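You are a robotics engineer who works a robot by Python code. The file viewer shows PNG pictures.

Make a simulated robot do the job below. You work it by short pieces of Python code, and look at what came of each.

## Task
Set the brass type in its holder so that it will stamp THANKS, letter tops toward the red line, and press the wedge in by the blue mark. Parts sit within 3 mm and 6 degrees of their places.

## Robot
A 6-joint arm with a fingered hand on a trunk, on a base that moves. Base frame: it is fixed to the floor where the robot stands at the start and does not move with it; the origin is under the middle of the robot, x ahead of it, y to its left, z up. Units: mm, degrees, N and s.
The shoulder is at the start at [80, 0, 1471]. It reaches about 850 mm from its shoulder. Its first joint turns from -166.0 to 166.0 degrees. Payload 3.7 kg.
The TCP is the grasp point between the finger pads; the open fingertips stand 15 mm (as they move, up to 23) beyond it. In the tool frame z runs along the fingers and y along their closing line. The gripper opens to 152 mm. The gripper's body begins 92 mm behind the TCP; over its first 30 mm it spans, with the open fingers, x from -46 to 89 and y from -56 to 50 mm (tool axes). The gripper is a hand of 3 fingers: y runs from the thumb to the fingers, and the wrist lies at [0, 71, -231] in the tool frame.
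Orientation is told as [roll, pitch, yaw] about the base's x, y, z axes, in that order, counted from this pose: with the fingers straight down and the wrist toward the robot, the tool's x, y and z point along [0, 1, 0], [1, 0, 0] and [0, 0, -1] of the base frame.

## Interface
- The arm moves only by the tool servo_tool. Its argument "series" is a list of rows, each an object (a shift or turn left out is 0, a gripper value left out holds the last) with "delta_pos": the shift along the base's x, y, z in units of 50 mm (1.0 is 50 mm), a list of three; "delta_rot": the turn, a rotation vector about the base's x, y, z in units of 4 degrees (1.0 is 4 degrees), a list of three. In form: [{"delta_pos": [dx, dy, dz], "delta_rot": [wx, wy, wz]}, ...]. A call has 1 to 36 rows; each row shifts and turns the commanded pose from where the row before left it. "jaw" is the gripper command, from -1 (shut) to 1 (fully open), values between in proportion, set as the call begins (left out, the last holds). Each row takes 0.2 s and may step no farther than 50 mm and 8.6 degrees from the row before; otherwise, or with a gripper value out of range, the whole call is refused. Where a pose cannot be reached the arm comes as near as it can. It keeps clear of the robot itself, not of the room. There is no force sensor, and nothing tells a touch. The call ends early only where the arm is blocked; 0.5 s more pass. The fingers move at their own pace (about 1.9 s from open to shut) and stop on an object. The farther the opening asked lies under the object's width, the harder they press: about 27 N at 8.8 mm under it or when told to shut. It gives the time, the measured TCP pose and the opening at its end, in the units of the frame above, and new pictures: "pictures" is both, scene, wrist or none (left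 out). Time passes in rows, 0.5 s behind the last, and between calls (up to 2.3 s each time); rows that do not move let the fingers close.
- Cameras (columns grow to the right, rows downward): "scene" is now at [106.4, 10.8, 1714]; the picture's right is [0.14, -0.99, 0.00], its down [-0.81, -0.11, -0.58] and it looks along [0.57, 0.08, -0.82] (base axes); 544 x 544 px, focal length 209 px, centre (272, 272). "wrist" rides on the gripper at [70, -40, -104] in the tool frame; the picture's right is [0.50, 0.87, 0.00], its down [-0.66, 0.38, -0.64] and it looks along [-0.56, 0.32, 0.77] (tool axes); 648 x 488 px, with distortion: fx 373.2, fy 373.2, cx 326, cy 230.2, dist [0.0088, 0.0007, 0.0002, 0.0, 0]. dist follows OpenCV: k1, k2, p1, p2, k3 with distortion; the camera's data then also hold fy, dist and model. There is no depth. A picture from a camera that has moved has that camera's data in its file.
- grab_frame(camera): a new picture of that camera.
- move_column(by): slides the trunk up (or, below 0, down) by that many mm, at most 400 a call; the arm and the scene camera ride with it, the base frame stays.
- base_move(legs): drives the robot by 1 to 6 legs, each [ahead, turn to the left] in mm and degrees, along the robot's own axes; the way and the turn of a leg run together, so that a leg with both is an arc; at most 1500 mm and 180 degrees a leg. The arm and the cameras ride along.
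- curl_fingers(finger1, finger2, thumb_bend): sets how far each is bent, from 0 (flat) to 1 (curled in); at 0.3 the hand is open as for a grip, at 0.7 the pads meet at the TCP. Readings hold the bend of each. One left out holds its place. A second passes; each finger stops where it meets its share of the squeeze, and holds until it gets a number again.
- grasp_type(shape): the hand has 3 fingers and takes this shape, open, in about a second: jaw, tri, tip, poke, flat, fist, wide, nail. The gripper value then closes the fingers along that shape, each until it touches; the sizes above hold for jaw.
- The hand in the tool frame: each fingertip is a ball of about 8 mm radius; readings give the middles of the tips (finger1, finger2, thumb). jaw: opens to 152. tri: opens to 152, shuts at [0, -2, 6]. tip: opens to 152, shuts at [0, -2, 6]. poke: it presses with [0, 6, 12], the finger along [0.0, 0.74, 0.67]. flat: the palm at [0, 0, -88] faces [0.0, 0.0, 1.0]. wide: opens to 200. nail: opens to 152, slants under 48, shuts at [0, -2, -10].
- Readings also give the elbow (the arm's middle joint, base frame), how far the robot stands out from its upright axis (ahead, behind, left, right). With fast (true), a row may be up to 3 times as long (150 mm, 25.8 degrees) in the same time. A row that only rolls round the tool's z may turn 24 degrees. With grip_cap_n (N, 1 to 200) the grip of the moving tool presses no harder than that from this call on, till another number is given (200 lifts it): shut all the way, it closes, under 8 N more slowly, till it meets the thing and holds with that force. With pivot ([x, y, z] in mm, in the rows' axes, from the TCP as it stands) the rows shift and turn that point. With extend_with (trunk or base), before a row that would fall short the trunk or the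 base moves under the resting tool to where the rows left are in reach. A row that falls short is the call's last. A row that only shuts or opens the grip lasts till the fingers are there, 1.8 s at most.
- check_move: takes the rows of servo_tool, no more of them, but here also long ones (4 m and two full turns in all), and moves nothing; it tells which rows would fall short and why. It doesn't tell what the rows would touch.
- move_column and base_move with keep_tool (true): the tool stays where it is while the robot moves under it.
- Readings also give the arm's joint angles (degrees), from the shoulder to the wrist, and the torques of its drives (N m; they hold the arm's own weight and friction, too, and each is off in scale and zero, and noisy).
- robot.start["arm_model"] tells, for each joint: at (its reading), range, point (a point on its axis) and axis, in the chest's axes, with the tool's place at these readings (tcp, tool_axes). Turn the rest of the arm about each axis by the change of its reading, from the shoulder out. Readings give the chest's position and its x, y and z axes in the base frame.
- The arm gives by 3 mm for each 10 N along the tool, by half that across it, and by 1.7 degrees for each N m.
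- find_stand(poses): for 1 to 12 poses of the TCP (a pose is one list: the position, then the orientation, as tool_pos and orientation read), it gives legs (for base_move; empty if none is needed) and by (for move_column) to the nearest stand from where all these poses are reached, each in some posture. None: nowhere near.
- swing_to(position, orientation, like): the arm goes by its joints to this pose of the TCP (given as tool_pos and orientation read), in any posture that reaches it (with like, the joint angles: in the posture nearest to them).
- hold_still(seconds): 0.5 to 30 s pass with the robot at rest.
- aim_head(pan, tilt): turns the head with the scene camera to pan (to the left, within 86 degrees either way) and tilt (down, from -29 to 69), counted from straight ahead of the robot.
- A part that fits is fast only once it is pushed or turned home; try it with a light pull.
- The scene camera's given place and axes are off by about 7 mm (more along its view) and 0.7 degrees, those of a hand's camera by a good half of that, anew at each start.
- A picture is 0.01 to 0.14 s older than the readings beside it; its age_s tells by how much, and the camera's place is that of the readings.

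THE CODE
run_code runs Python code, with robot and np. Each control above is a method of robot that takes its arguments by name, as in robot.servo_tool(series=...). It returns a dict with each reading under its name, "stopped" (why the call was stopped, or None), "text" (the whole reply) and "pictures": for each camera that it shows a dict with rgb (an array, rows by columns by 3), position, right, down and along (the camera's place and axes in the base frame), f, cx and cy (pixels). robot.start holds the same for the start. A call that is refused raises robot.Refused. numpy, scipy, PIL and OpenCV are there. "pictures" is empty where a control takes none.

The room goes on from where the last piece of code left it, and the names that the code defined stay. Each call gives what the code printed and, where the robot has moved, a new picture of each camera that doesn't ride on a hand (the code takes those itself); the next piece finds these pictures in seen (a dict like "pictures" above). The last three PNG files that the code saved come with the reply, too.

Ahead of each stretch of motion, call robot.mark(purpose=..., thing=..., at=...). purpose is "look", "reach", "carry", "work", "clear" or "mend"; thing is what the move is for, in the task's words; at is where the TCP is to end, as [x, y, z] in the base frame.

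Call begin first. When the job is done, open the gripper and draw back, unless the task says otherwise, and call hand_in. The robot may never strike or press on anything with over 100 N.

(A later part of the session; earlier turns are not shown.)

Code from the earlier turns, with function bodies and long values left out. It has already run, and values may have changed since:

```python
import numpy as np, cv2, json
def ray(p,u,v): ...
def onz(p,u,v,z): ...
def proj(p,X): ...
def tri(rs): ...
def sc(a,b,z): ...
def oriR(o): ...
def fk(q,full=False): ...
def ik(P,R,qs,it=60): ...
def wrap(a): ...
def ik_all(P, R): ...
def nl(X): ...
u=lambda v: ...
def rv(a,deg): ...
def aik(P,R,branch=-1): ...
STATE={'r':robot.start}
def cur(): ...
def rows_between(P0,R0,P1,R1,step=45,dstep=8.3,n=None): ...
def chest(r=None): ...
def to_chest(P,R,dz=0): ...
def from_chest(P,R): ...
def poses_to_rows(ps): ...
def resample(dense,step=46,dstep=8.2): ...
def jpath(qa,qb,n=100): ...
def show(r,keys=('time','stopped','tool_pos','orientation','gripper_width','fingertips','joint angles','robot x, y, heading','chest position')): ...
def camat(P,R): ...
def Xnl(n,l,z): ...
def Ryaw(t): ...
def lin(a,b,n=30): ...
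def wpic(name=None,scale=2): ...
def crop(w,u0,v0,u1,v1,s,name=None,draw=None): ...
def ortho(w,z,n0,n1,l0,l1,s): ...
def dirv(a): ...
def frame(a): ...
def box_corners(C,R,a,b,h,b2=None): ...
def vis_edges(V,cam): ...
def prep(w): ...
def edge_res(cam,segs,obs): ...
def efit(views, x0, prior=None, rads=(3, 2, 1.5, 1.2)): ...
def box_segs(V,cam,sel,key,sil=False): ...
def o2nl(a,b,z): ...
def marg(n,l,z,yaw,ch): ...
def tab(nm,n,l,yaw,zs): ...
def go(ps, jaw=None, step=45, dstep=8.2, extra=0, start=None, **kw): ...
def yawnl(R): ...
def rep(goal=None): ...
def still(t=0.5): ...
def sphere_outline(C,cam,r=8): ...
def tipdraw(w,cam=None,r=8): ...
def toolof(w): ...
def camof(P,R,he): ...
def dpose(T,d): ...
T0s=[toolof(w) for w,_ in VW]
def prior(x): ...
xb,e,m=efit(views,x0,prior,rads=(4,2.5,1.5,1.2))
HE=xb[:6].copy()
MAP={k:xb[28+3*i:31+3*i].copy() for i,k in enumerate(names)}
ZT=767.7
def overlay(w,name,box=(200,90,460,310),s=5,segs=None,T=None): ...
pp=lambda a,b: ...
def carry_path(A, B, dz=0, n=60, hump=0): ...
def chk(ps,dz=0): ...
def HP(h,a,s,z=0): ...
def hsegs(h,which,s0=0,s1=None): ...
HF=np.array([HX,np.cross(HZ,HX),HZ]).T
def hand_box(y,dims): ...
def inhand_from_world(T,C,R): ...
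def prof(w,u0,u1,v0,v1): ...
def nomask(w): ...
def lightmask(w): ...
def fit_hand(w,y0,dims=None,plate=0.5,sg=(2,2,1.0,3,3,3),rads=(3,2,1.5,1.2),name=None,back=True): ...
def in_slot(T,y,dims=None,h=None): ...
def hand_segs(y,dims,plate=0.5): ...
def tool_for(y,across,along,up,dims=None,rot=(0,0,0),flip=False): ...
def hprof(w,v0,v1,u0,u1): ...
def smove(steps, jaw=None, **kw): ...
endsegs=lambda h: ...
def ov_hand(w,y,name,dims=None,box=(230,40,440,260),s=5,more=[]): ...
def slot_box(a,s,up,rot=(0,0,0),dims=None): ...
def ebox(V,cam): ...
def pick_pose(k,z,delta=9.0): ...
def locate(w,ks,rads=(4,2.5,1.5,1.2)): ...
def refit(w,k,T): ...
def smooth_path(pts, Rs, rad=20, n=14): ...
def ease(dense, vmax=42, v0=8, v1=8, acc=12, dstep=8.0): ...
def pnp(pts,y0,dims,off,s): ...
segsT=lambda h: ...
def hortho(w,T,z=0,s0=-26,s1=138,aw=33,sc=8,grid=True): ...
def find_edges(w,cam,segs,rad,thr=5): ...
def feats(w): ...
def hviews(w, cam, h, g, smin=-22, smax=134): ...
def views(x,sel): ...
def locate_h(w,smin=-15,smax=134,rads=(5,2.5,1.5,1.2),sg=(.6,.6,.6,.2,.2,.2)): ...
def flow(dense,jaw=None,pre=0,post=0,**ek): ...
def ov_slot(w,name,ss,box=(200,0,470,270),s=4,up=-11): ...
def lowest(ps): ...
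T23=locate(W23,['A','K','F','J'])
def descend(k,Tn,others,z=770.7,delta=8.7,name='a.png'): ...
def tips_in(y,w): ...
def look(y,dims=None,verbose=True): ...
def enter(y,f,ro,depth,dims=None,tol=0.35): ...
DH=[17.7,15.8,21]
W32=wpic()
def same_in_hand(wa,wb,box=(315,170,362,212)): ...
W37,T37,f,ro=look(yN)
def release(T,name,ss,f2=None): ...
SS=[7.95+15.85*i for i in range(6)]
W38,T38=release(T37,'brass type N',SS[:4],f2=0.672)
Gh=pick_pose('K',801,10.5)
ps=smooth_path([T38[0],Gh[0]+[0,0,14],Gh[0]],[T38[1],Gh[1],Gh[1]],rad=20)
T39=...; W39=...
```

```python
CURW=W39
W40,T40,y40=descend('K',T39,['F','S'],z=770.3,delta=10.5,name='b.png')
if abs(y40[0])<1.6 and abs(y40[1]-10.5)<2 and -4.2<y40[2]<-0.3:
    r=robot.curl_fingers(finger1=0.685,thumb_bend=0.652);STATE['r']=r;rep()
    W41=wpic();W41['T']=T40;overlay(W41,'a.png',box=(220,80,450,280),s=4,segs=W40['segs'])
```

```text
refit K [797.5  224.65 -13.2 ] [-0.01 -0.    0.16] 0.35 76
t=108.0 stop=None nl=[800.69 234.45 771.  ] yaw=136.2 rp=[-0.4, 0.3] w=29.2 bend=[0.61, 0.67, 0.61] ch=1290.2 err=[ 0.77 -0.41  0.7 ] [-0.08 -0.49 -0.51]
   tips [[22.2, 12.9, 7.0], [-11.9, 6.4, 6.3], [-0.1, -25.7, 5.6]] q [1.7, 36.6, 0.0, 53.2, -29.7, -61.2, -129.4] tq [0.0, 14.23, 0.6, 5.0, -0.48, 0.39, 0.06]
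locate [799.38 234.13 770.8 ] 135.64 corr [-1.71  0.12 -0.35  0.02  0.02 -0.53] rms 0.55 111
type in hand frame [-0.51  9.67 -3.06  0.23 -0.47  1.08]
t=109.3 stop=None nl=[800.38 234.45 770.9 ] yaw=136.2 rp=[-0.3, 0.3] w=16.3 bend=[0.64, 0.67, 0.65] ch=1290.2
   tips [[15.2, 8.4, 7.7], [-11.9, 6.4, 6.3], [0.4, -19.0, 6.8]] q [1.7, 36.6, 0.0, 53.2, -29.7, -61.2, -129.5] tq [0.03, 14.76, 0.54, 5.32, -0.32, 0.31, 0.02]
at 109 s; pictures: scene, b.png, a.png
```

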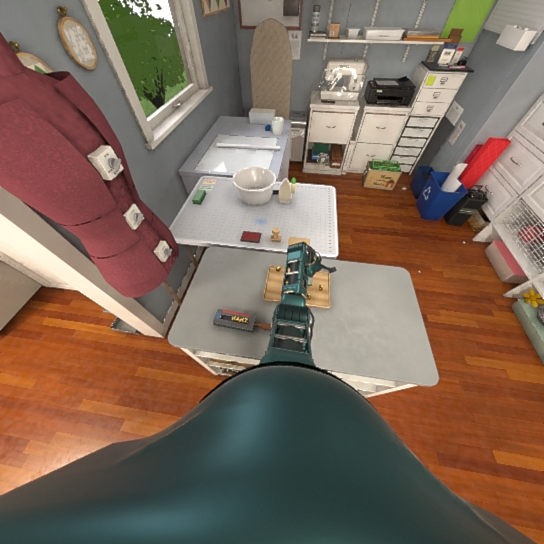

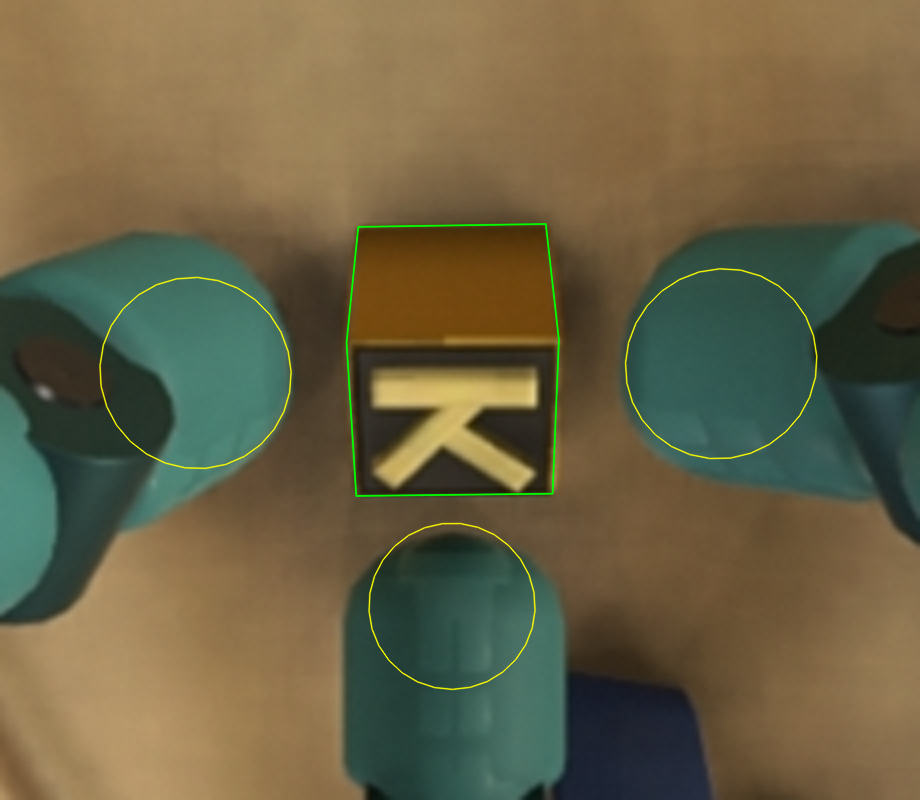

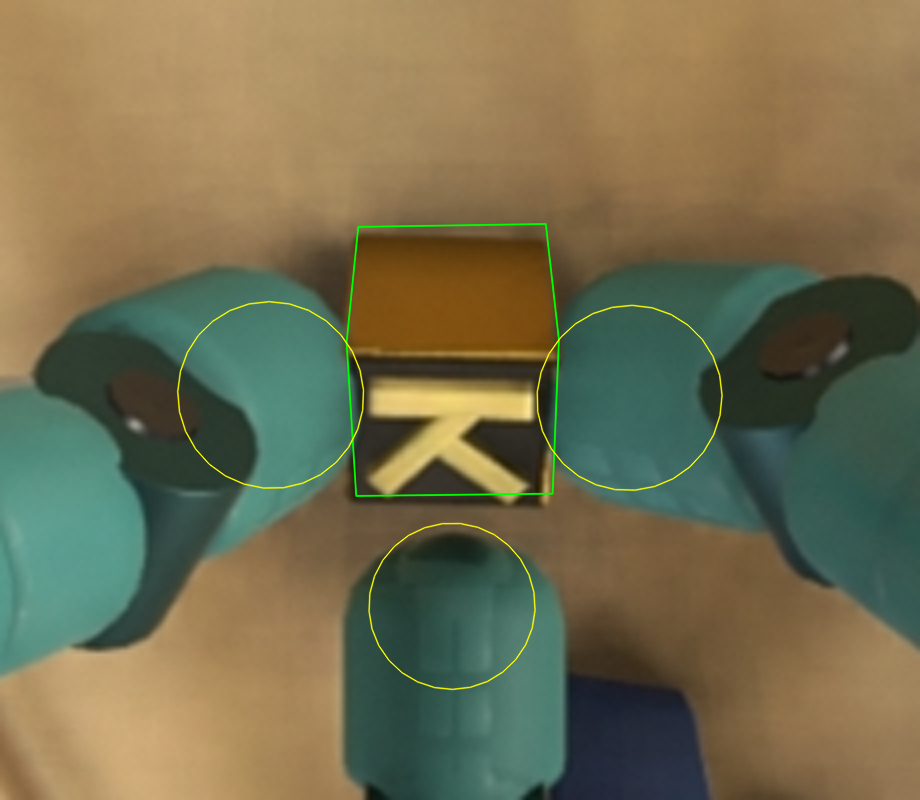

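```python
yK=np.array([-0.3,8.3,-4.3,1,6,-0.5])
Gh=tool_for(yK,0,76,17,dims=DH,flip=True)
A=toolof(W41)
ps=smooth_path([A[0],A[0]+[0,0,52],Gh[0]+[0,0,10],Gh[0]],[A[1],A[1],Gh[1],Gh[1]],rad=14)
if chk(ps)>2:
    robot.mark(purpose='carry',thing='brass type K',at=tool_for(yK,0,71.4,-7,dims=DH,flip=True)[0].tolist())
    flow(ps,v0=5,v1=4,acc=7,post=1)
    W42=wpic();T42=locate_h(W42);crop(W42,280,110,400,240,7,'a.png')
    y2=fit_hand(W42,yK,dims=DH,sg=(2,1,.7,2,3,3),name='b.png')
```

```text
margin 11.5 max tilt 6.1 min z 771.1
t=112.7 stop=None nl=[579.59 524.89 810.1 ] yaw=147.3 rp=[2.2, -5.4] w=16.0 bend=[0.64, 0.67, 0.65] ch=1290.2 err=[-1.99  1.37 -1.76] [-0.29 -0.12  0.03]
   tips [[15.6, 9.0, 9.1], [-11.9, 6.4, 6.3], [-0.7, -16.5, 5.2]] q [-41.7, 18.1, 0.0, 95.1, -34.6, -102.4, -116.9] tq [-0.07, 10.24, 0.61, 5.29, -0.39, 0.02, 0.03]
locate [580.88 524.73 810.94] 147.31 corr [ 0.09 -0.03 -0.21  0.1  -0.    0.  ] rms 0.13 130
in hand top [ 1.11  7.37 -3.87] rot [0.67 6.61 3.21] foot [ -1.32   7.55 -24.73] rms 0.23 76
at 113 s; pictures: scene, a.png, b.png
```

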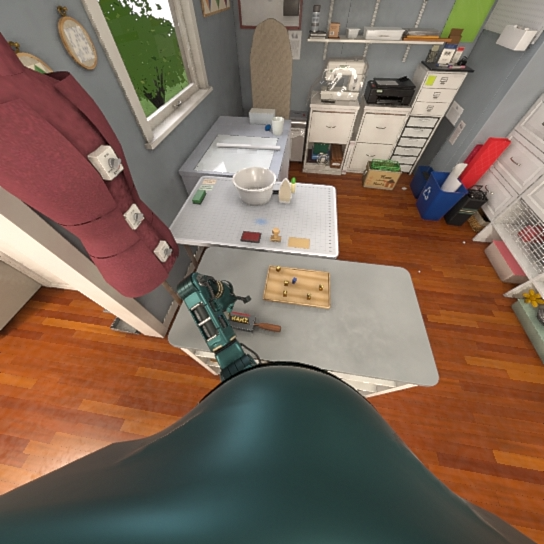

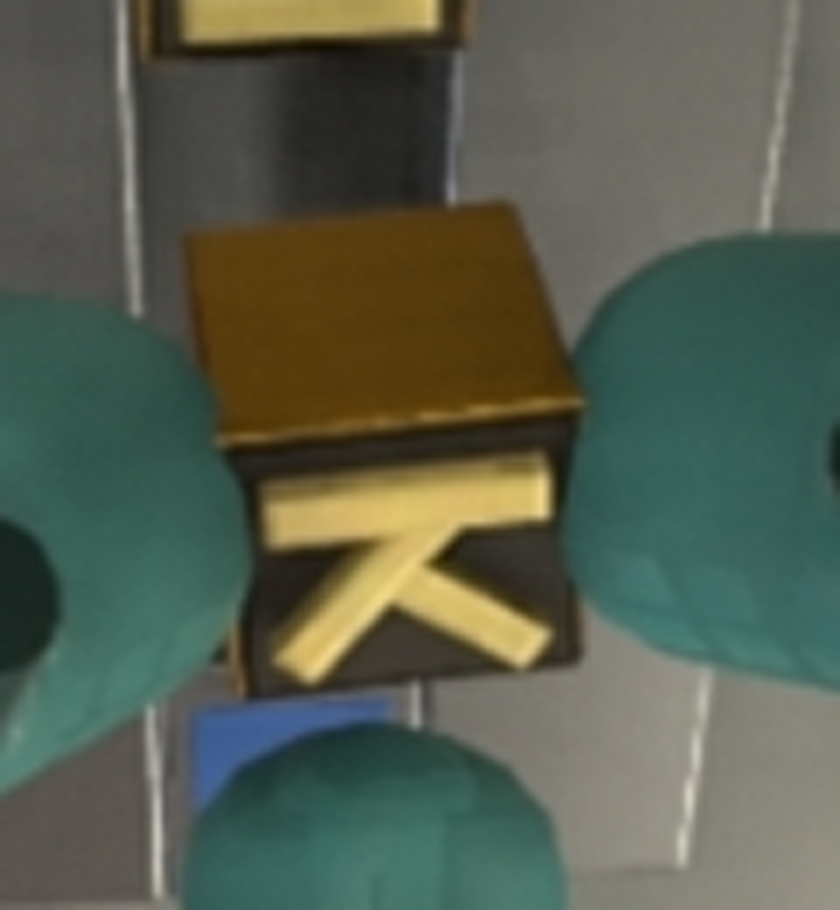

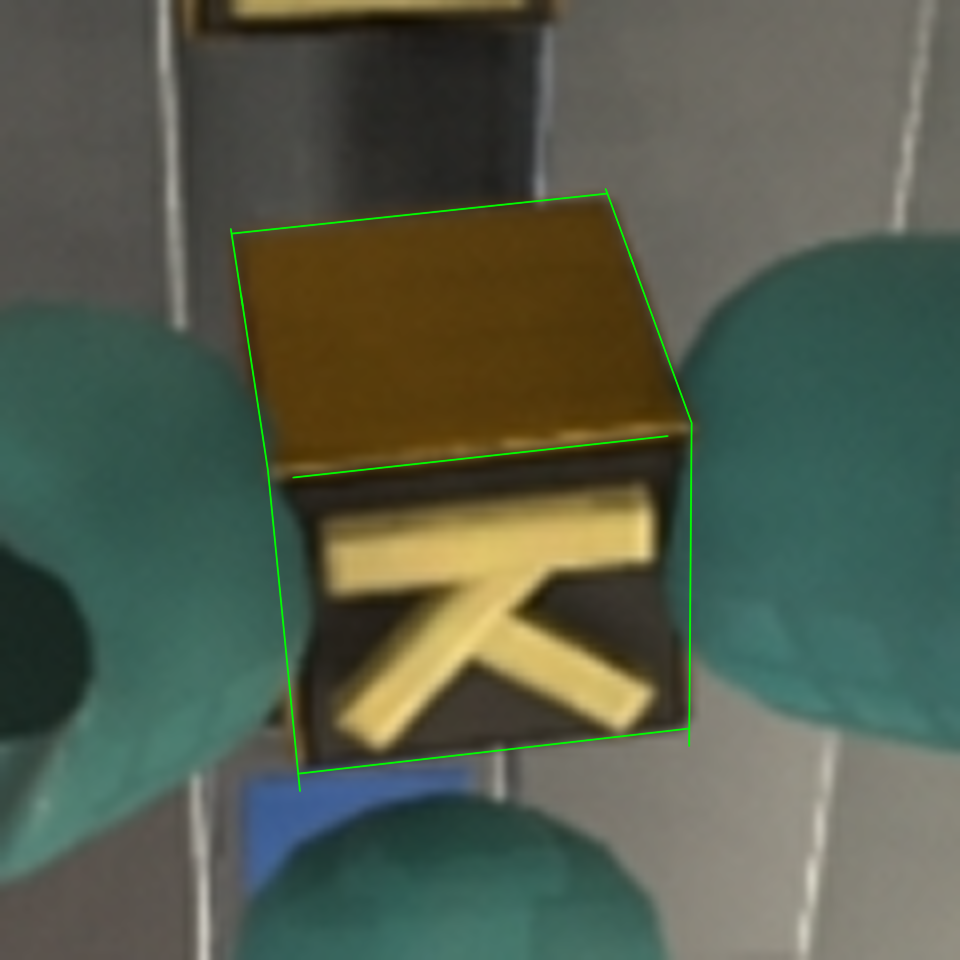

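```python
yp=pnp({5:(184,235),4:(516,199),1:(214,441),0:(586,400),3:(584,662),2:(238,700)},y2,DH,(280,110),7)
yK=(yp+y2)/2;tips_in(yK,W42);print(in_slot(T42,yK,DH))
def insert(y,w0,T0,s,depth,dims=None):
    dims=dims or DH
    G=tool_for(y,0,s,3.6,dims=dims,flip=True);ps=lin(T0,G)
    if chk(ps)<2:return
    flow(ps,vmax=6,v0=4,v1=1.5,acc=1.5,dstep=3,post=1)
    w,T,f,ro=look(y,dims)
    if abs(f[0])>0.45:
        smove([(-f[0]*.7,0,min(0,1.8-f[2])),(0,0,0)]);w,T,f,ro=look(y,dims)
    if abs(f[0])>0.9 or np.abs(same_in_hand(w0,w)).max()>1.1: print('not aligned');return w,T,f,ro
    smove([(-f[0]*.6,0,-0.8),(0,0,(-2.2-f[2]+.8)/2),(0,0,(-2.2-f[2]+.8)/2)]);w,T,f,ro=look(y,dims)
    if np.abs(same_in_hand(w0,w)).max()<1.1:
        smove([(0,0,(-depth-f[2])/2)]*2);w,T,f,ro=look(y,dims);same_in_hand(w0,w)
    return w,T,f,ro
W43,T43,f,ro=insert(yK,W42,T42,75.5,8.5)
ov_hand(W43,yK,'a.png',dims=DH,box=(250,20,440,250),s=4)
```

```text
pnp [ 1.18  6.98 -4.45  0.78  6.14  3.31] [ 0.3  -0.36 -0.34 -0.1   0.1  -0.28 -0.31 -0.1  -0.25  0.42  0.5   0.43]
tips in the type frame [array([14.99,  0.94, -3.31]), array([ -2.49, -20.6 ,  -2.1 ]), array([-15.52,   1.33,  -2.79])]
(array([-2.02, 78.42, 16.4 ]), array([ 0.39, -0.48,  3.77]))
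margin 12.6 max tilt 6.4 min z 798.1
t=113.8 stop=None nl=[582.62 522.55 799.3 ] yaw=143.8 rp=[2.6, -5.9] w=16.0 bend=[0.64, 0.67, 0.65] ch=1290.2 err=[-0.79  0.82  1.22] [ 0.15 -0.06  0.3 ]
   tips [[15.6, 9.0, 9.1], [-11.9, 6.4, 6.3], [-0.7, -16.5, 5.2]] q [-41.0, 18.3, 0.0, 92.0, -34.5, -102.0, -113.2] tq [0.19, 10.57, 0.63, 4.91, -0.46, 0.12, 0.0]
locate [583.08 521.13 798.37] 143.69 corr [-0.84 -0.94 -0.39  0.05  0.04 -0.08] rms 0.15 148
   foot [-0.31 74.99  3.86] rot [0.27 0.09 0.18]
   shift in hand px [0. 0.] 0.94
t=114.7 stop=None nl=[581.82 522.7  794.3 ] yaw=143.8 rp=[2.6, -5.9] w=16.0 bend=[0.64, 0.67, 0.65] ch=1290.2
   tips [[15.6, 9.0, 9.1], [-11.9, 6.4, 6.3], [-0.7, -16.5, 5.2]] q [-41.0, 18.2, 0.0, 91.0, -34.4, -101.1, -112.6] tq [0.08, 10.29, 0.62, 4.75, -0.43, 0.15, 0.04]
locate [583.17 521.15 793.24] 143.76 corr [ 0.09 -0.53 -0.92  0.11 -0.06  0.  ] rms 0.12 152
   foot [-0.18 75.03 -1.28] rot [0.32 0.02 0.25]
   shift in hand px [0. 0.] 0.94
t=115.3 stop=None nl=[582.71 522.27 784.2 ] yaw=143.8 rp=[2.6, -5.9] w=15.9 bend=[0.64, 0.67, 0.65] ch=1290.2
   tips [[15.6, 9.0, 9.1], [-11.9, 6.4, 6.3], [-0.7, -16.5, 5.2]] q [-41.0, 17.8, 0.0, 89.8, -34.3, -99.8, -111.6] tq [-0.08, 10.07, 0.66, 5.06, -0.38, 0.0, 0.0]
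locate [582.68 521.12 785.2 ] 143.73 corr [-0.64 -0.36  0.92  0.11 -0.02 -0.05] rms 0.14 163
   foot [-0.67 74.97 -9.32] rot [0.29 0.02 0.23]
   shift in hand px [0.   0.25] 0.93
at 115 s; pictures: scene, a.png
```

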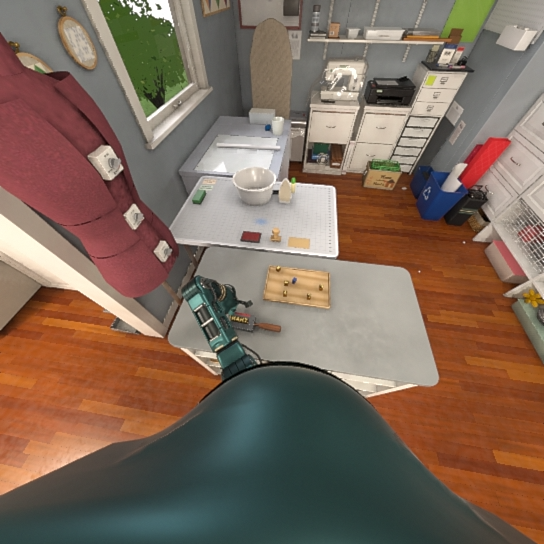

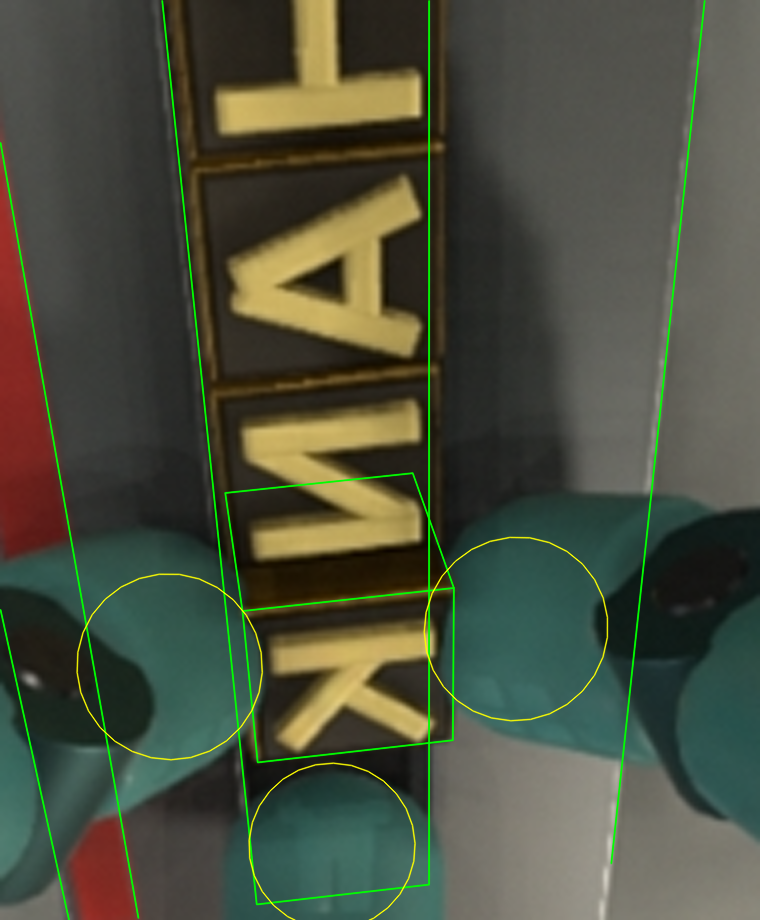

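```python
smove([(0.4,-1.8,0.4),(0,-1.4,0),(0,0,0)])
W44,T44,f,ro=look(yK);same_in_hand(W42,W44)
W45,T45=release(T44,'brass type K',SS[:5],f2=0.655)
for ch in (1120,1140,1160,1180,1200):
    print(ch,[aik(*to_chest(*pick_pose('S',z,10.5),ch-chest()[0][2])) for z in (769,801)])
```

```text
t=116.0 stop=None nl=[582.88 518.41 788.2 ] yaw=143.8 rp=[2.5, -5.9] w=15.9 bend=[0.64, 0.67, 0.65] ch=1289.6
   tips [[15.6, 9.0, 9.1], [-11.9, 6.4, 6.3], [-0.7, -16.5, 5.2]] q [-40.7, 17.4, 0.0, 90.7, -34.2, -99.9, -112.1] tq [0.95, 9.13, 0.58, 4.7, -0.82, -0.45, -0.27]
locate [582.51 518.7  786.64] 143.83 corr [-0.77  0.02 -0.65  0.19 -0.05 -0.  ] rms 0.13 165
   foot [-0.69 72.63 -7.9 ] rot [0.5 0.  0.3]
   shift in hand px [0.25 0.75] 0.93
t=116.9 stop=None nl=[581.99 519.16 785.7 ] yaw=143.7 rp=[2.6, -5.9] w=28.5 bend=[0.61, 0.65, 0.61] ch=1289.6
   tips [[21.3, 12.1, 7.0], [-15.1, 8.8, 5.9], [0.5, -25.5, 5.7]] q [-40.7, 17.5, 0.0, 90.6, -34.3, -99.9, -112.2] tq [-0.01, 10.79, 0.58, 4.71, -0.46, 0.06, 0.02]
t=117.9 stop=None nl=[582.95 517.27 812.8 ] yaw=143.7 rp=[2.4, -5.9] w=29.7 bend=[0.61, 0.65, 0.61] ch=1289.6
   tips [[21.8, 12.6, 7.4], [-15.1, 8.8, 5.9], [0.5, -25.5, 5.7]] q [-40.7, 18.4, 0.0, 94.9, -34.9, -104.2, -115.1] tq [0.07, 10.96, 0.64, 4.47, -0.47, 0.01, -0.04]
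locate [582.46 518.   812.14] 143.72 corr [-0.3   0.85 -0.77  0.14 -0.02 -0.01] rms 0.16 156
1120 [(array([ -12.91,   60.47,    0.  ,   40.89,  -37.52,  -86.97, -111.72]), np.float64(28.034317573464634)), (array([ -12.91,   61.7 ,    0.  ,   45.18,  -37.47,  -91.34, -115.07]), np.float64(23.6573995141013))]
1140 [(array([ -12.91,   60.24,    0.  ,   37.05,  -37.72,  -83.74, -109.22]), np.float64(31.256881556179252)), (array([ -12.91,   60.83,    0.  ,   42.72,  -37.47,  -88.7 , -113.05]), np.float64(26.29857241722884))]
1160 [(array([ -12.91,   60.7 ,    0.  ,   31.71,  -38.15,  -79.89, -106.19]), np.float64(29.711200227296125)), (array([ -12.91,   60.32,    0.  ,   39.49,  -37.58,  -85.73, -110.77]), np.float64(29.267466083196524))]
1180 [(array([ -12.91,   62.84,    0.  ,   22.56,  -39.15,  -74.42, -101.7 ]), np.float64(20.560994570362823)), (array([ -12.91,   60.32,    0.  ,   35.15,  -37.86,  -82.3 , -108.1 ]), np.float64(32.69996448572867))]
1200 [(None, -99), (array([ -12.91,   61.21,    0.  ,   28.83,  -38.44,  -78.03, -104.69]), np.float64(26.828254780462593))]
at 118 s; pictures: scene, a.png
```

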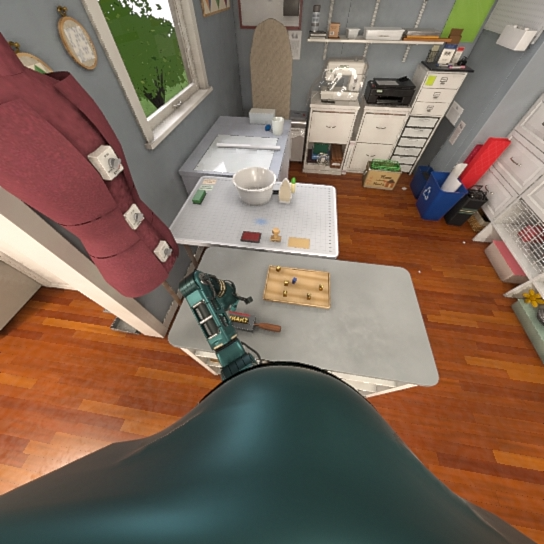

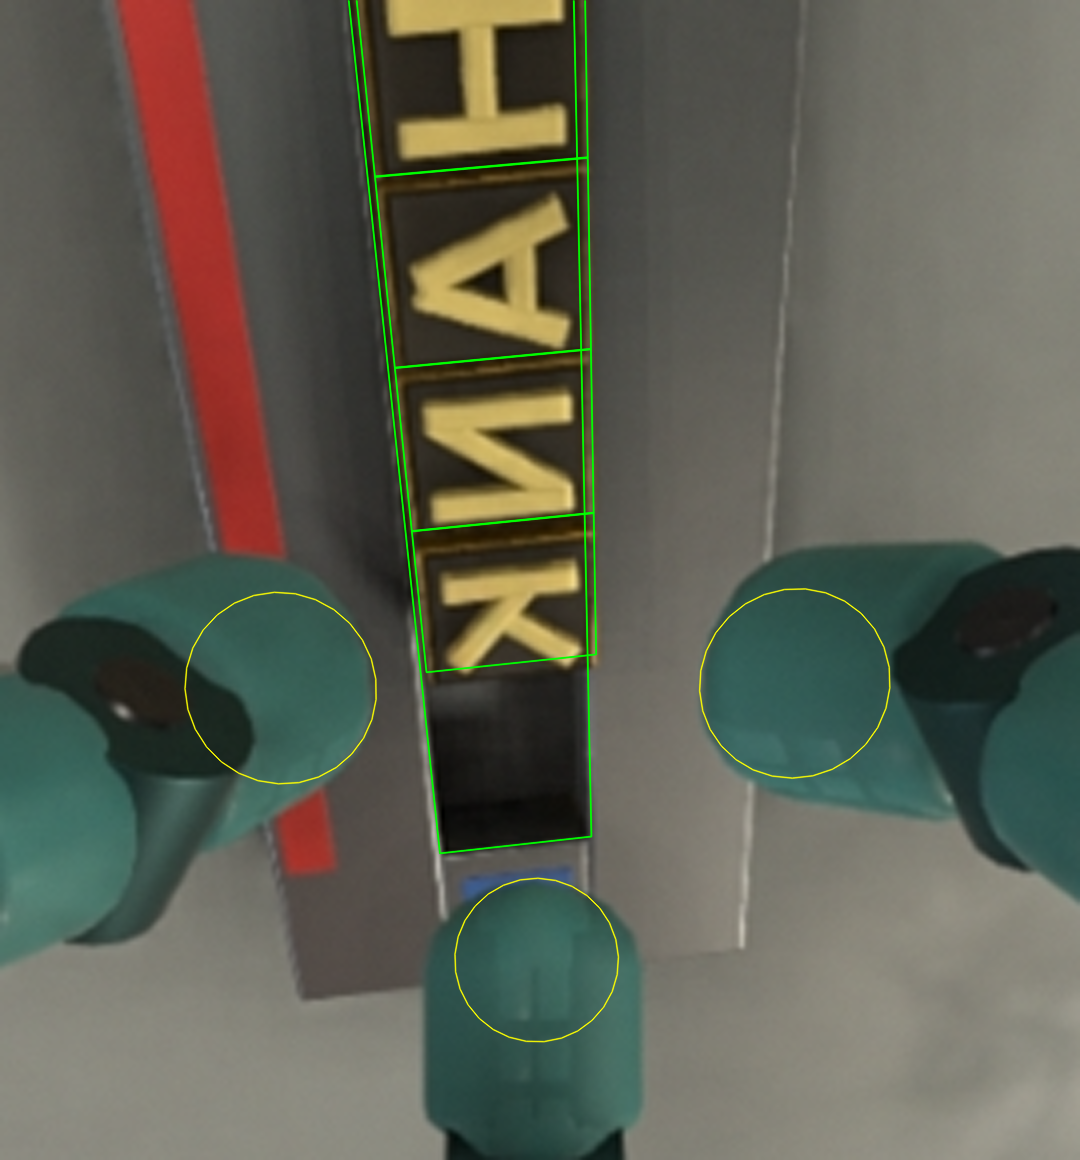

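```python
dz=1165-chest()[0][2]
Gh=pick_pose('S',801,10.5);Mid=(Xnl(780,410,815),Gh[1])
print([aik(*to_chest(*Mid,d))[1] for d in (0,dz)])
ps=lin(T45,Mid,60)
if chk(ps)>2 and chk(lin(Mid,Gh),dz)>2:
    robot.mark(purpose='reach',thing='brass type S',at=pick_pose('S',770,10.5)[0].tolist())
    flow(ps,v0=12,v1=12)
    r=robot.move_column(by=float(round(dz)),keep_tool=True);STATE['r']=r;rep()
    flow(lin(toolof(wpic()),Gh,40),v0=10,v1=5,acc=8,post=1)
    W46=wpic();T46=locate(W46,['S']);overlay(W46,'a.png',box=(130,0,520,330),s=3);crop(W46,295,90,375,175,10,'b.png')
```

```text
[np.float64(29.5811872811569), np.float64(11.466887886247505)]
margin 10.7 max tilt 6.5 min z 812.1
margin 11.5 max tilt 0.0 min z 801.0
t=120.0 stop=None nl=[780.84 409.74 815.2 ] yaw=121.9 rp=[0.5, 0.3] w=29.7 bend=[0.61, 0.65, 0.61] ch=1290.5 err=[ 0.84 -0.26  0.2 ] [-0.41  0.42 -0.39]
   tips [[21.8, 12.6, 7.4], [-15.1, 8.8, 5.9], [0.5, -25.5, 5.7]] q [-19.4, 43.2, 0.0, 50.2, -39.5, -85.3, -101.7] tq [-0.32, 15.27, 0.54, 5.22, -0.67, -0.07, 0.04]
t=122.5 stop=None nl=[781.4 411.2 816.1] yaw=122.0 rp=[0.5, 0.3] w=29.7 bend=[0.61, 0.65, 0.61] ch=1164.7
   tips [[21.8, 12.6, 7.4], [-15.1, 8.8, 5.9], [0.5, -25.5, 5.7]] q [-19.5, 46.9, 0.0, 70.2, -40.8, -103.5, -117.0] tq [0.1, 16.01, 0.58, 4.41, -0.5, 0.29, 0.05]
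t=124.1 stop=None nl=[849.6  367.32 799.  ] yaw=122.5 rp=[0.1, -0.1] w=29.7 bend=[0.61, 0.65, 0.61] ch=1164.7 err=[-4.11  0.14 -2.  ] [0.07 0.12 0.21]
   tips [[21.8, 12.6, 7.4], [-15.1, 8.8, 5.9], [0.5, -25.5, 5.7]] q [-12.8, 59.4, 0.0, 40.1, -37.5, -85.4, -110.9] tq [0.05, 18.49, 0.63, 4.84, -0.59, 0.22, 0.06]
locate [850.2  365.75 799.75] 122.5 corr [-0.72 -0.37 -0.11 -0.4  -0.03  0.03] rms 0.38 68
at 124 s; pictures: scene, a.png, b.png
```

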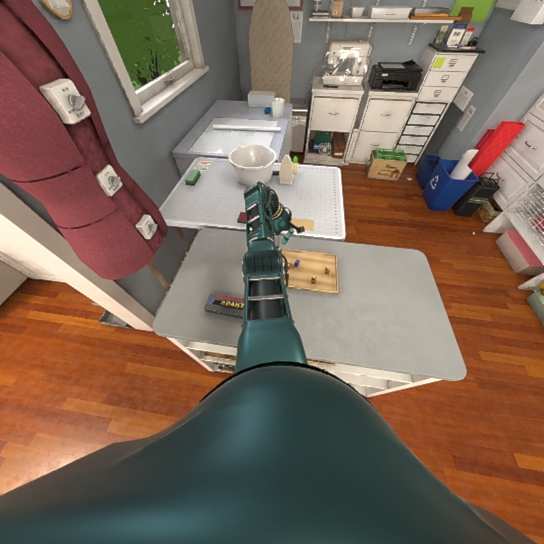

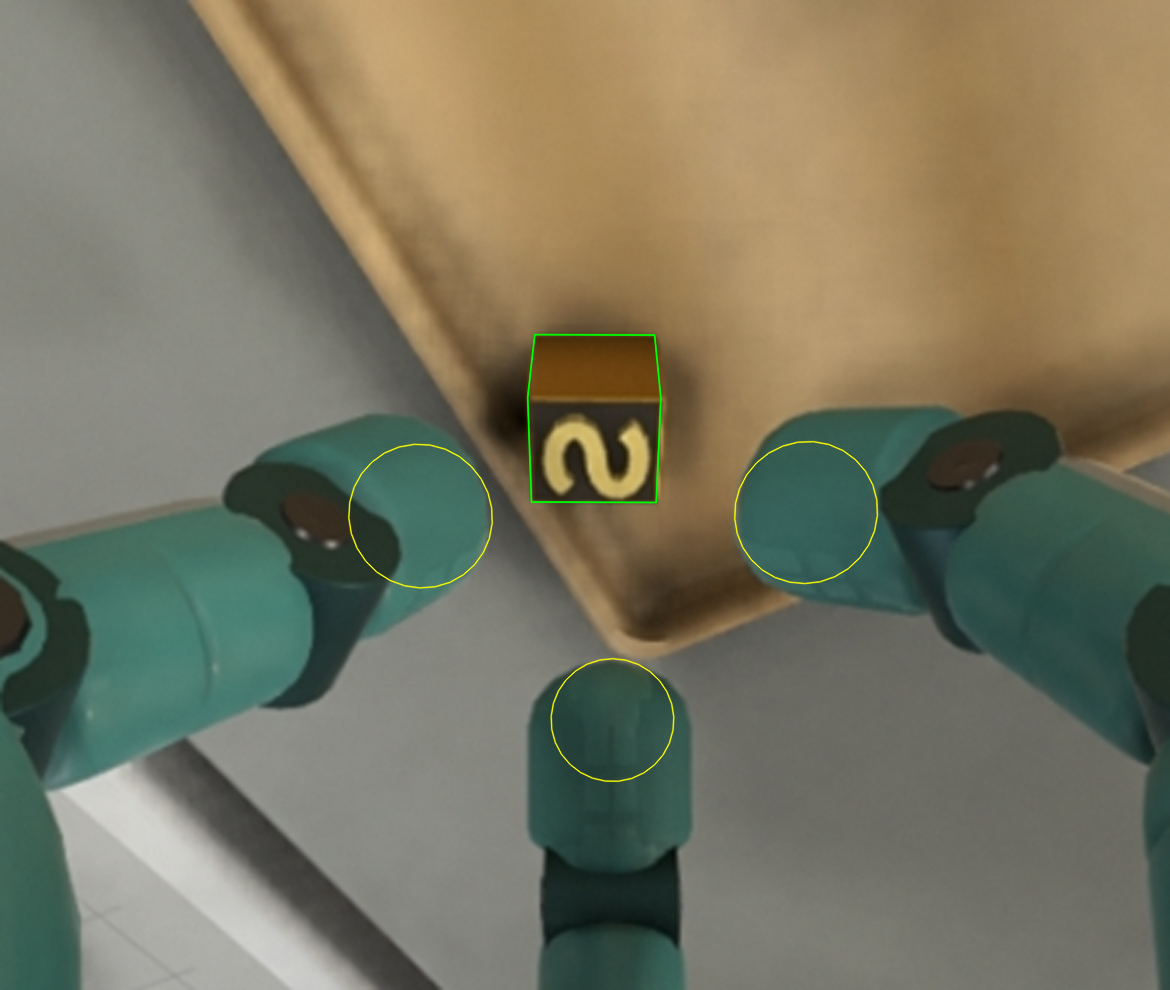

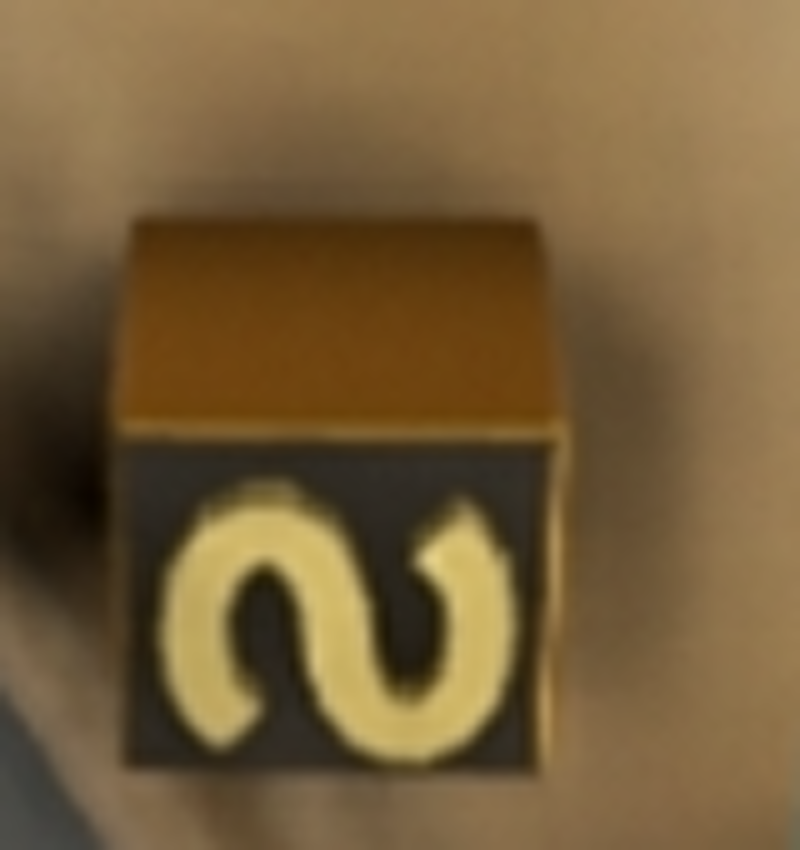

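```python
CURW=W46
W47,T47,y47=descend('S',T46,[],z=770.0,delta=10.5,name='b.png')
def front_edge(w):
    g=w['rgb'][150:200,322:344].astype(float).mean((1,2));i=np.argmin(np.diff(g)[8:32])+8;return 150+i+.5
print('front edge row',front_edge(W47),'K was',front_edge(W40),'N was',front_edge(W32))
if abs(y47[0])<1.6 and 163<front_edge(W47)<170 and 768<cur()[0][2]<772:
    r=robot.curl_fingers(finger1=0.685,thumb_bend=0.652);STATE['r']=r;rep()
    W48=wpic();W48['T']=T47;overlay(W48,'a.png',box=(220,80,450,280),s=4,segs=W47['segs'])
```

```text
refit S [848.84 357.88 -27.84] [ 0.   -0.   -0.12] 0.4 68
t=125.3 stop=None nl=[855.17 366.8  772.7 ] yaw=121.8 rp=[-0.2, -0.5] w=29.7 bend=[0.61, 0.65, 0.61] ch=1164.7 err=[ 1.44 -0.37  2.7 ] [ 0.53 -0.08 -0.43]
   tips [[21.8, 12.6, 7.4], [-15.1, 8.8, 5.9], [0.5, -25.5, 5.7]] q [-12.5, 62.7, 0.0, 26.9, -38.0, -77.7, -104.5] tq [-0.28, 17.99, 0.57, 5.31, -0.55, -0.02, 0.0]
locate [855.37 365.5  771.89] 121.9 corr [-0.67 -0.65 -0.28 -0.34 -0.06  0.03] rms 0.4 72
type in hand frame [ 2.18  9.81 -4.17  0.15  0.08  0.32]
front edge row 164.5 K was 165.5 N was 169.5
at 125 s; pictures: scene, b.png
```

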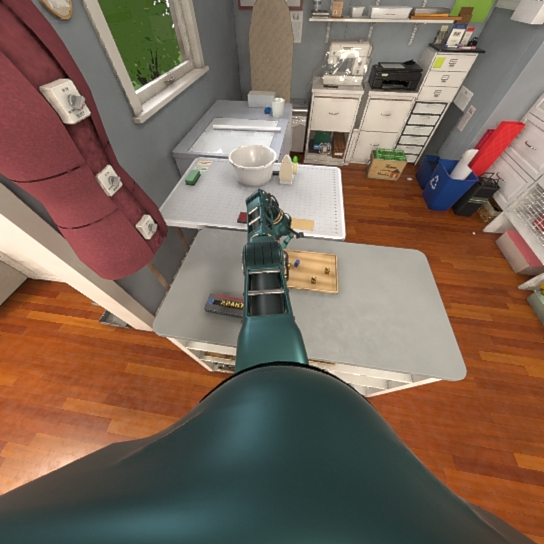

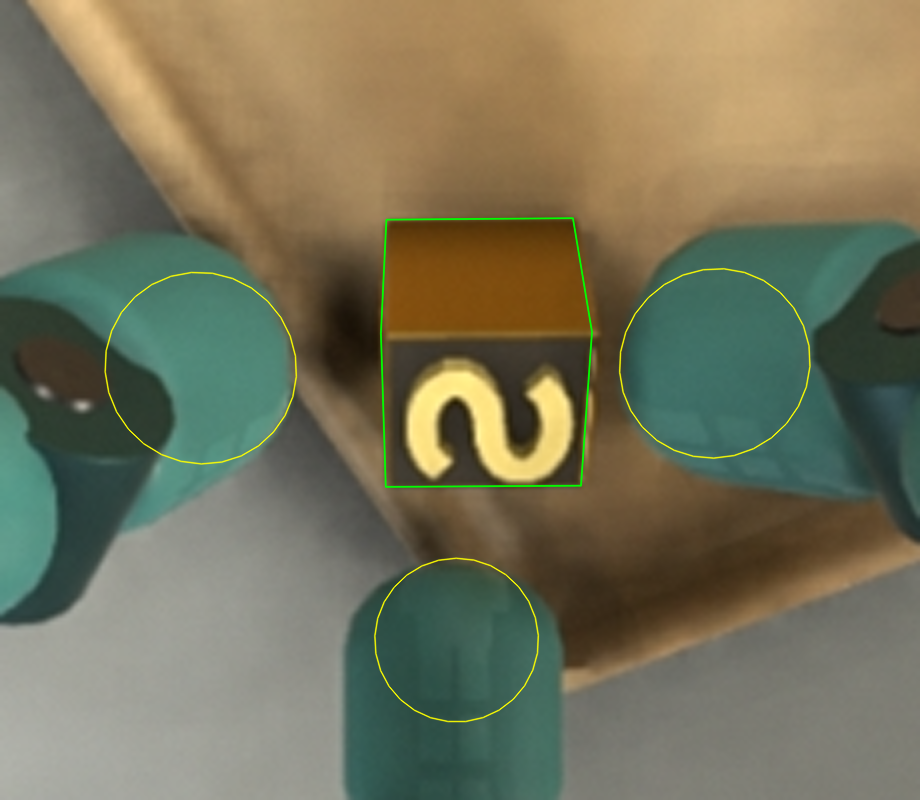

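```python
d=T47[1]@HF@np.array([2.0,-0.3,-2.2])
r=robot.servo_tool(series=[{'delta_pos':(d/100).tolist()}]*2+[{'delta_pos':[0,0,0]}]);STATE['r']=r;rep()
W47=wpic();T47=locate(W47,['S']);y47=inhand_from_world(T47,Xnl(*MAP['S'][:2],ZT),frame(MAP['S'][2]+180));print(y47,front_edge(W47));overlay(W47,'b.png',box=(220,80,450,280),s=4)
if abs(y47[0])<1.6 and 163<front_edge(W47)<171 and 767<cur()[0][2]<772:
    r=robot.curl_fingers(finger1=0.685,thumb_bend=0.652);STATE['r']=r;rep()
    W48=wpic();W48['T']=T47;overlay(W48,'a.png',box=(220,80,450,280),s=4,segs=W47['segs'])
```

```text
t=126.4 stop=None nl=[855.16 368.07 769.5 ] yaw=121.8 rp=[-0.2, -0.4] w=29.0 bend=[0.61, 0.65, 0.61] ch=1164.7
   tips [[21.8, 12.6, 7.4], [-15.1, 8.8, 5.9], [-0.8, -25.9, 6.5]] q [-12.8, 62.8, 0.0, 26.2, -38.2, -77.3, -103.9] tq [-0.08, 17.41, 0.62, 4.32, -0.3, 0.06, 0.05]
locate [854.52 367.35 769.98] 121.73 corr [-1.37 -0.17 -0.17 -0.34 -0.06 -0.17] rms 0.39 74
[ 0.52 11.04 -2.25  0.18 -0.    0.49] 163.5
t=127.3 stop=None nl=[854.85 367.11 772.1 ] yaw=121.9 rp=[-0.2, -0.1] w=19.9 bend=[0.64, 0.65, 0.64] ch=1165.4
   tips [[15.4, 9.6, 7.9], [-15.2, 9.1, 5.3], [-0.1, -22.1, 7.1]] q [-12.8, 62.8, 0.0, 26.3, -38.4, -77.4, -103.9] tq [-0.62, 15.47, 0.6, 4.04, 0.09, 0.02, 0.07]
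at 127 s; pictures: scene, b.png, a.png
```

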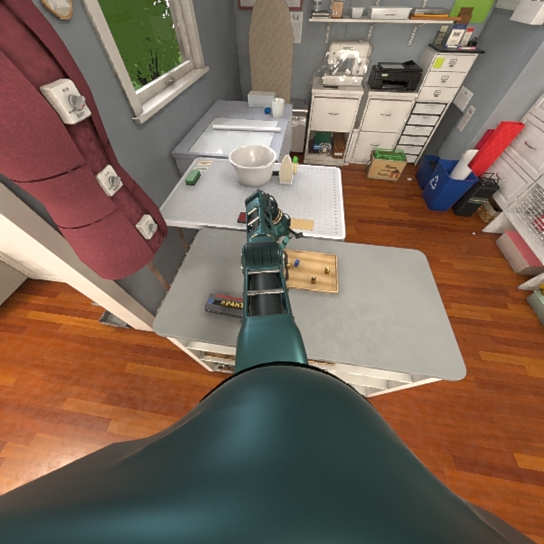

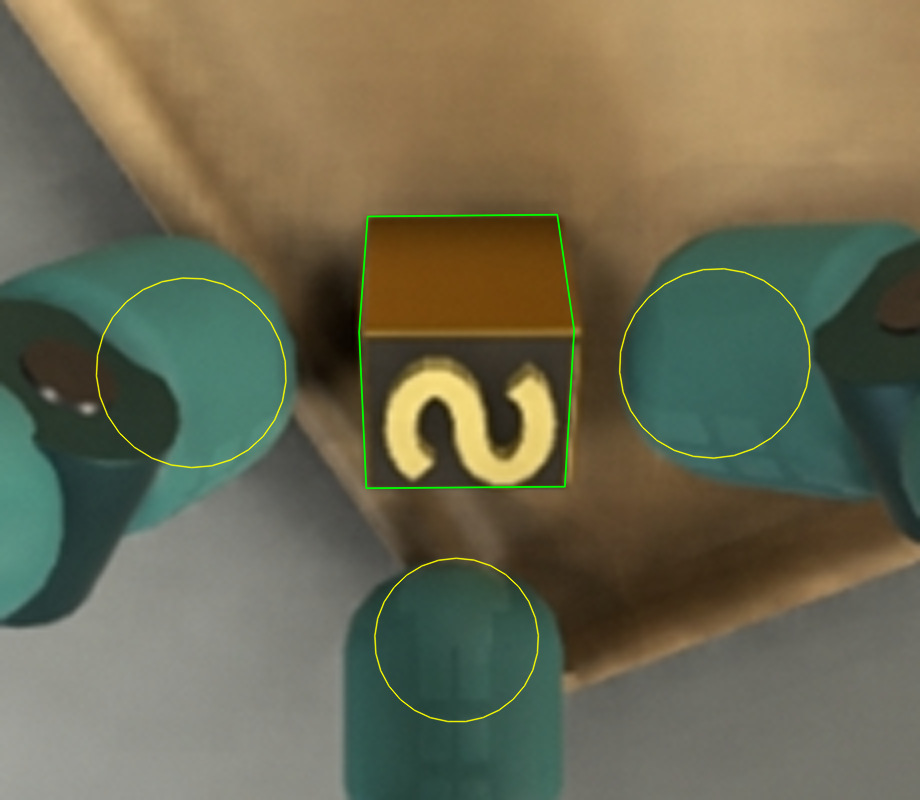

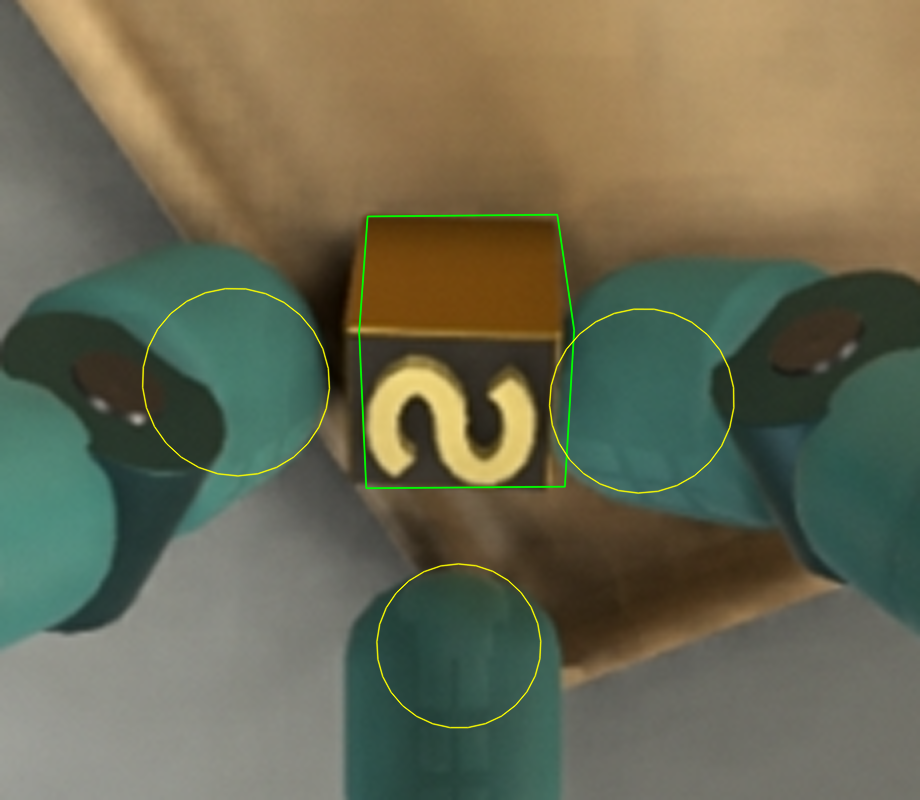

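```python
still();W49=wpic();W49['T']=toolof(W49);overlay(W49,'a.png',box=(200,60,450,280),s=4,segs=[])
# far rim of the tray from views on either side of it
c23=camof(*T23,HE);c46=camof(*T46,HE);c3=camof(*dpose(T0s[1],xb[12:18]),HE)
for z in (752,755,758):
    print(z,'A view',[nl(onz(c23,130+a/3,40+b/3,z))[:2] for a,b in [(300,160),(700,80)]],'S view',[nl(onz(c46,130+a/3,b/3,z))[:2] for a,b in [(260,90),(590,600)]],'survey',[nl(onz(c3,a/2,b/2,z))[:2] for a,b in [(400,393),(690,560)]])
P,R=toolof(W49);print([nl(P+R@np.array(t)) for t in W49['tips']])
```

```text
t=128.1 stop=None nl=[854.44 367.39 772.  ] yaw=121.9 rp=[-0.1, -0.1] w=19.2 bend=[0.65, 0.65, 0.64] ch=1165.4
   tips [[14.0, 7.8, 7.8], [-15.2, 9.1, 5.3], [-0.1, -22.1, 7.1]] q [-12.8, 62.8, 0.0, 26.3, -38.3, -77.5, -104.0] tq [-0.27, 16.02, 0.64, 3.86, -0.03, 0.2, 0.12]
752 A view [array([865.43, 287.84]), array([866.94, 233.1 ])] S view [array([866.33, 303.43]), array([865.56, 389.  ])] survey [array([868.61, 189.64]), array([867.44, 328.47])]
755 A view [array([866.35, 286.93]), array([867.82, 233.26])] S view [array([865.34, 303.27]), array([864.59, 387.16])] survey [array([866.3 , 189.28]), array([865.14, 326.26])]
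758 A view [array([867.26, 286.01]), array([868.7 , 233.42])] S view [array([864.35, 303.11]), array([863.61, 385.31])] survey [array([863.98, 188.93]), array([862.83, 324.05])]
[array([839.02, 366.85, 763.8 ]), array([863.1 , 383.4 , 766.37]), array([866.81, 348.95, 764.43])]
at 128 s; pictures: scene, a.png
```

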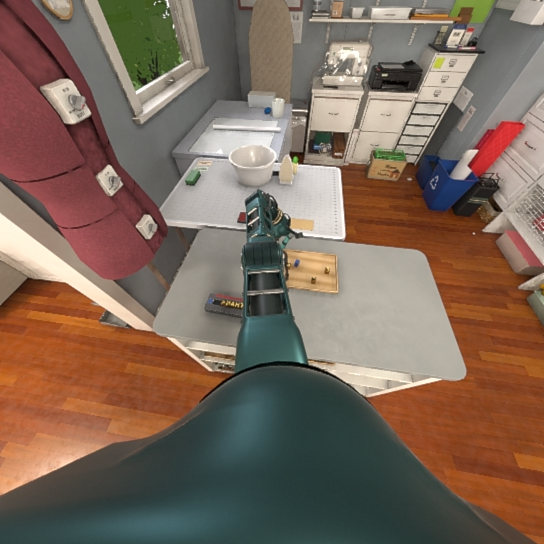

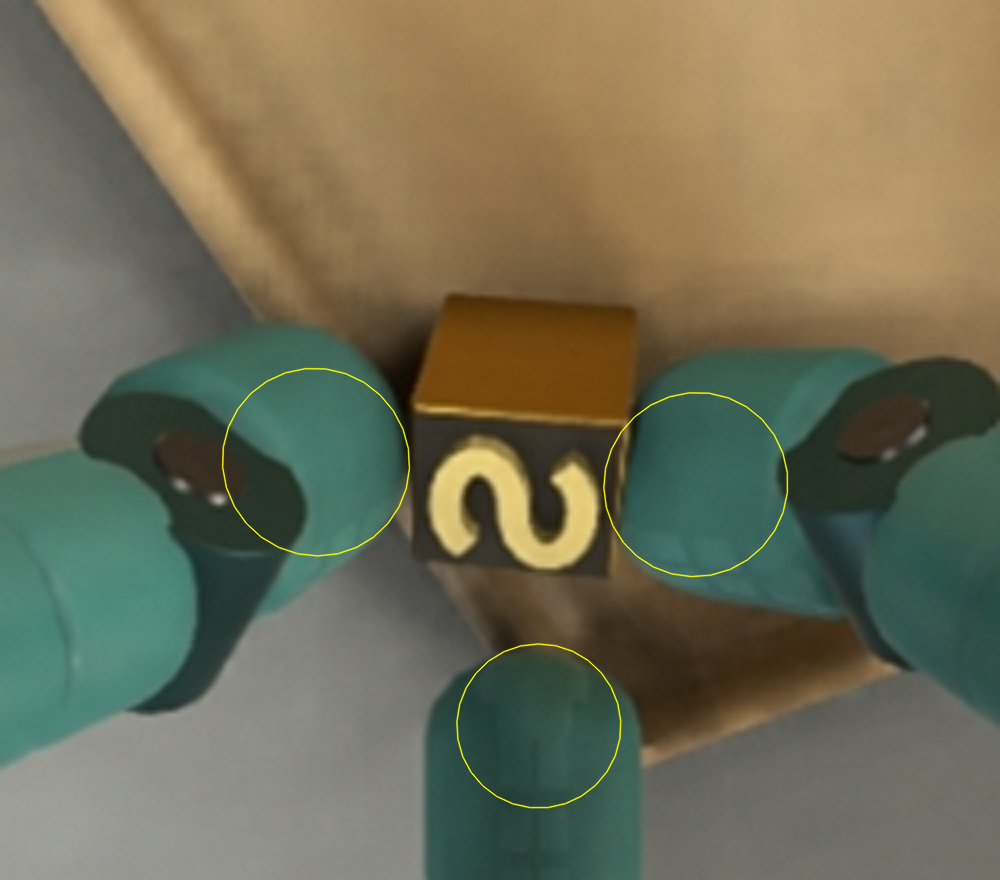

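```python
robot.mark(purpose='carry',thing='brass type S',at=tool_for(yK,0,87.6,-7,dims=DH,flip=True)[0].tolist())
r=robot.servo_tool(series=[{'delta_pos':[0,0,1.3/50]}]*2+[{'delta_pos':[0,0,0]}]*2);STATE['r']=r;rep()
W50=wpic();W50['T']=toolof(W50);overlay(W50,'a.png',box=(200,60,450,280),s=4,segs=[])
t=np.array(W50['tips']);print(np.linalg.norm(t[0]-t[2]))
```

```text
t=129.3 stop=None nl=[855.85 368.83 772.1 ] yaw=121.9 rp=[-0.1, -0.4] w=18.4 bend=[0.65, 0.65, 0.65] ch=1165.4
   tips [[14.0, 7.8, 7.8], [-15.2, 9.1, 5.3], [0.1, -22.1, 8.9]] q [-12.8, 62.4, 0.0, 27.4, -38.1, -78.1, -104.5] tq [-0.27, 17.21, 0.59, 4.56, -0.29, 0.22, 0.11]
32.99136250596511
at 129 s; pictures: scene, a.png
```

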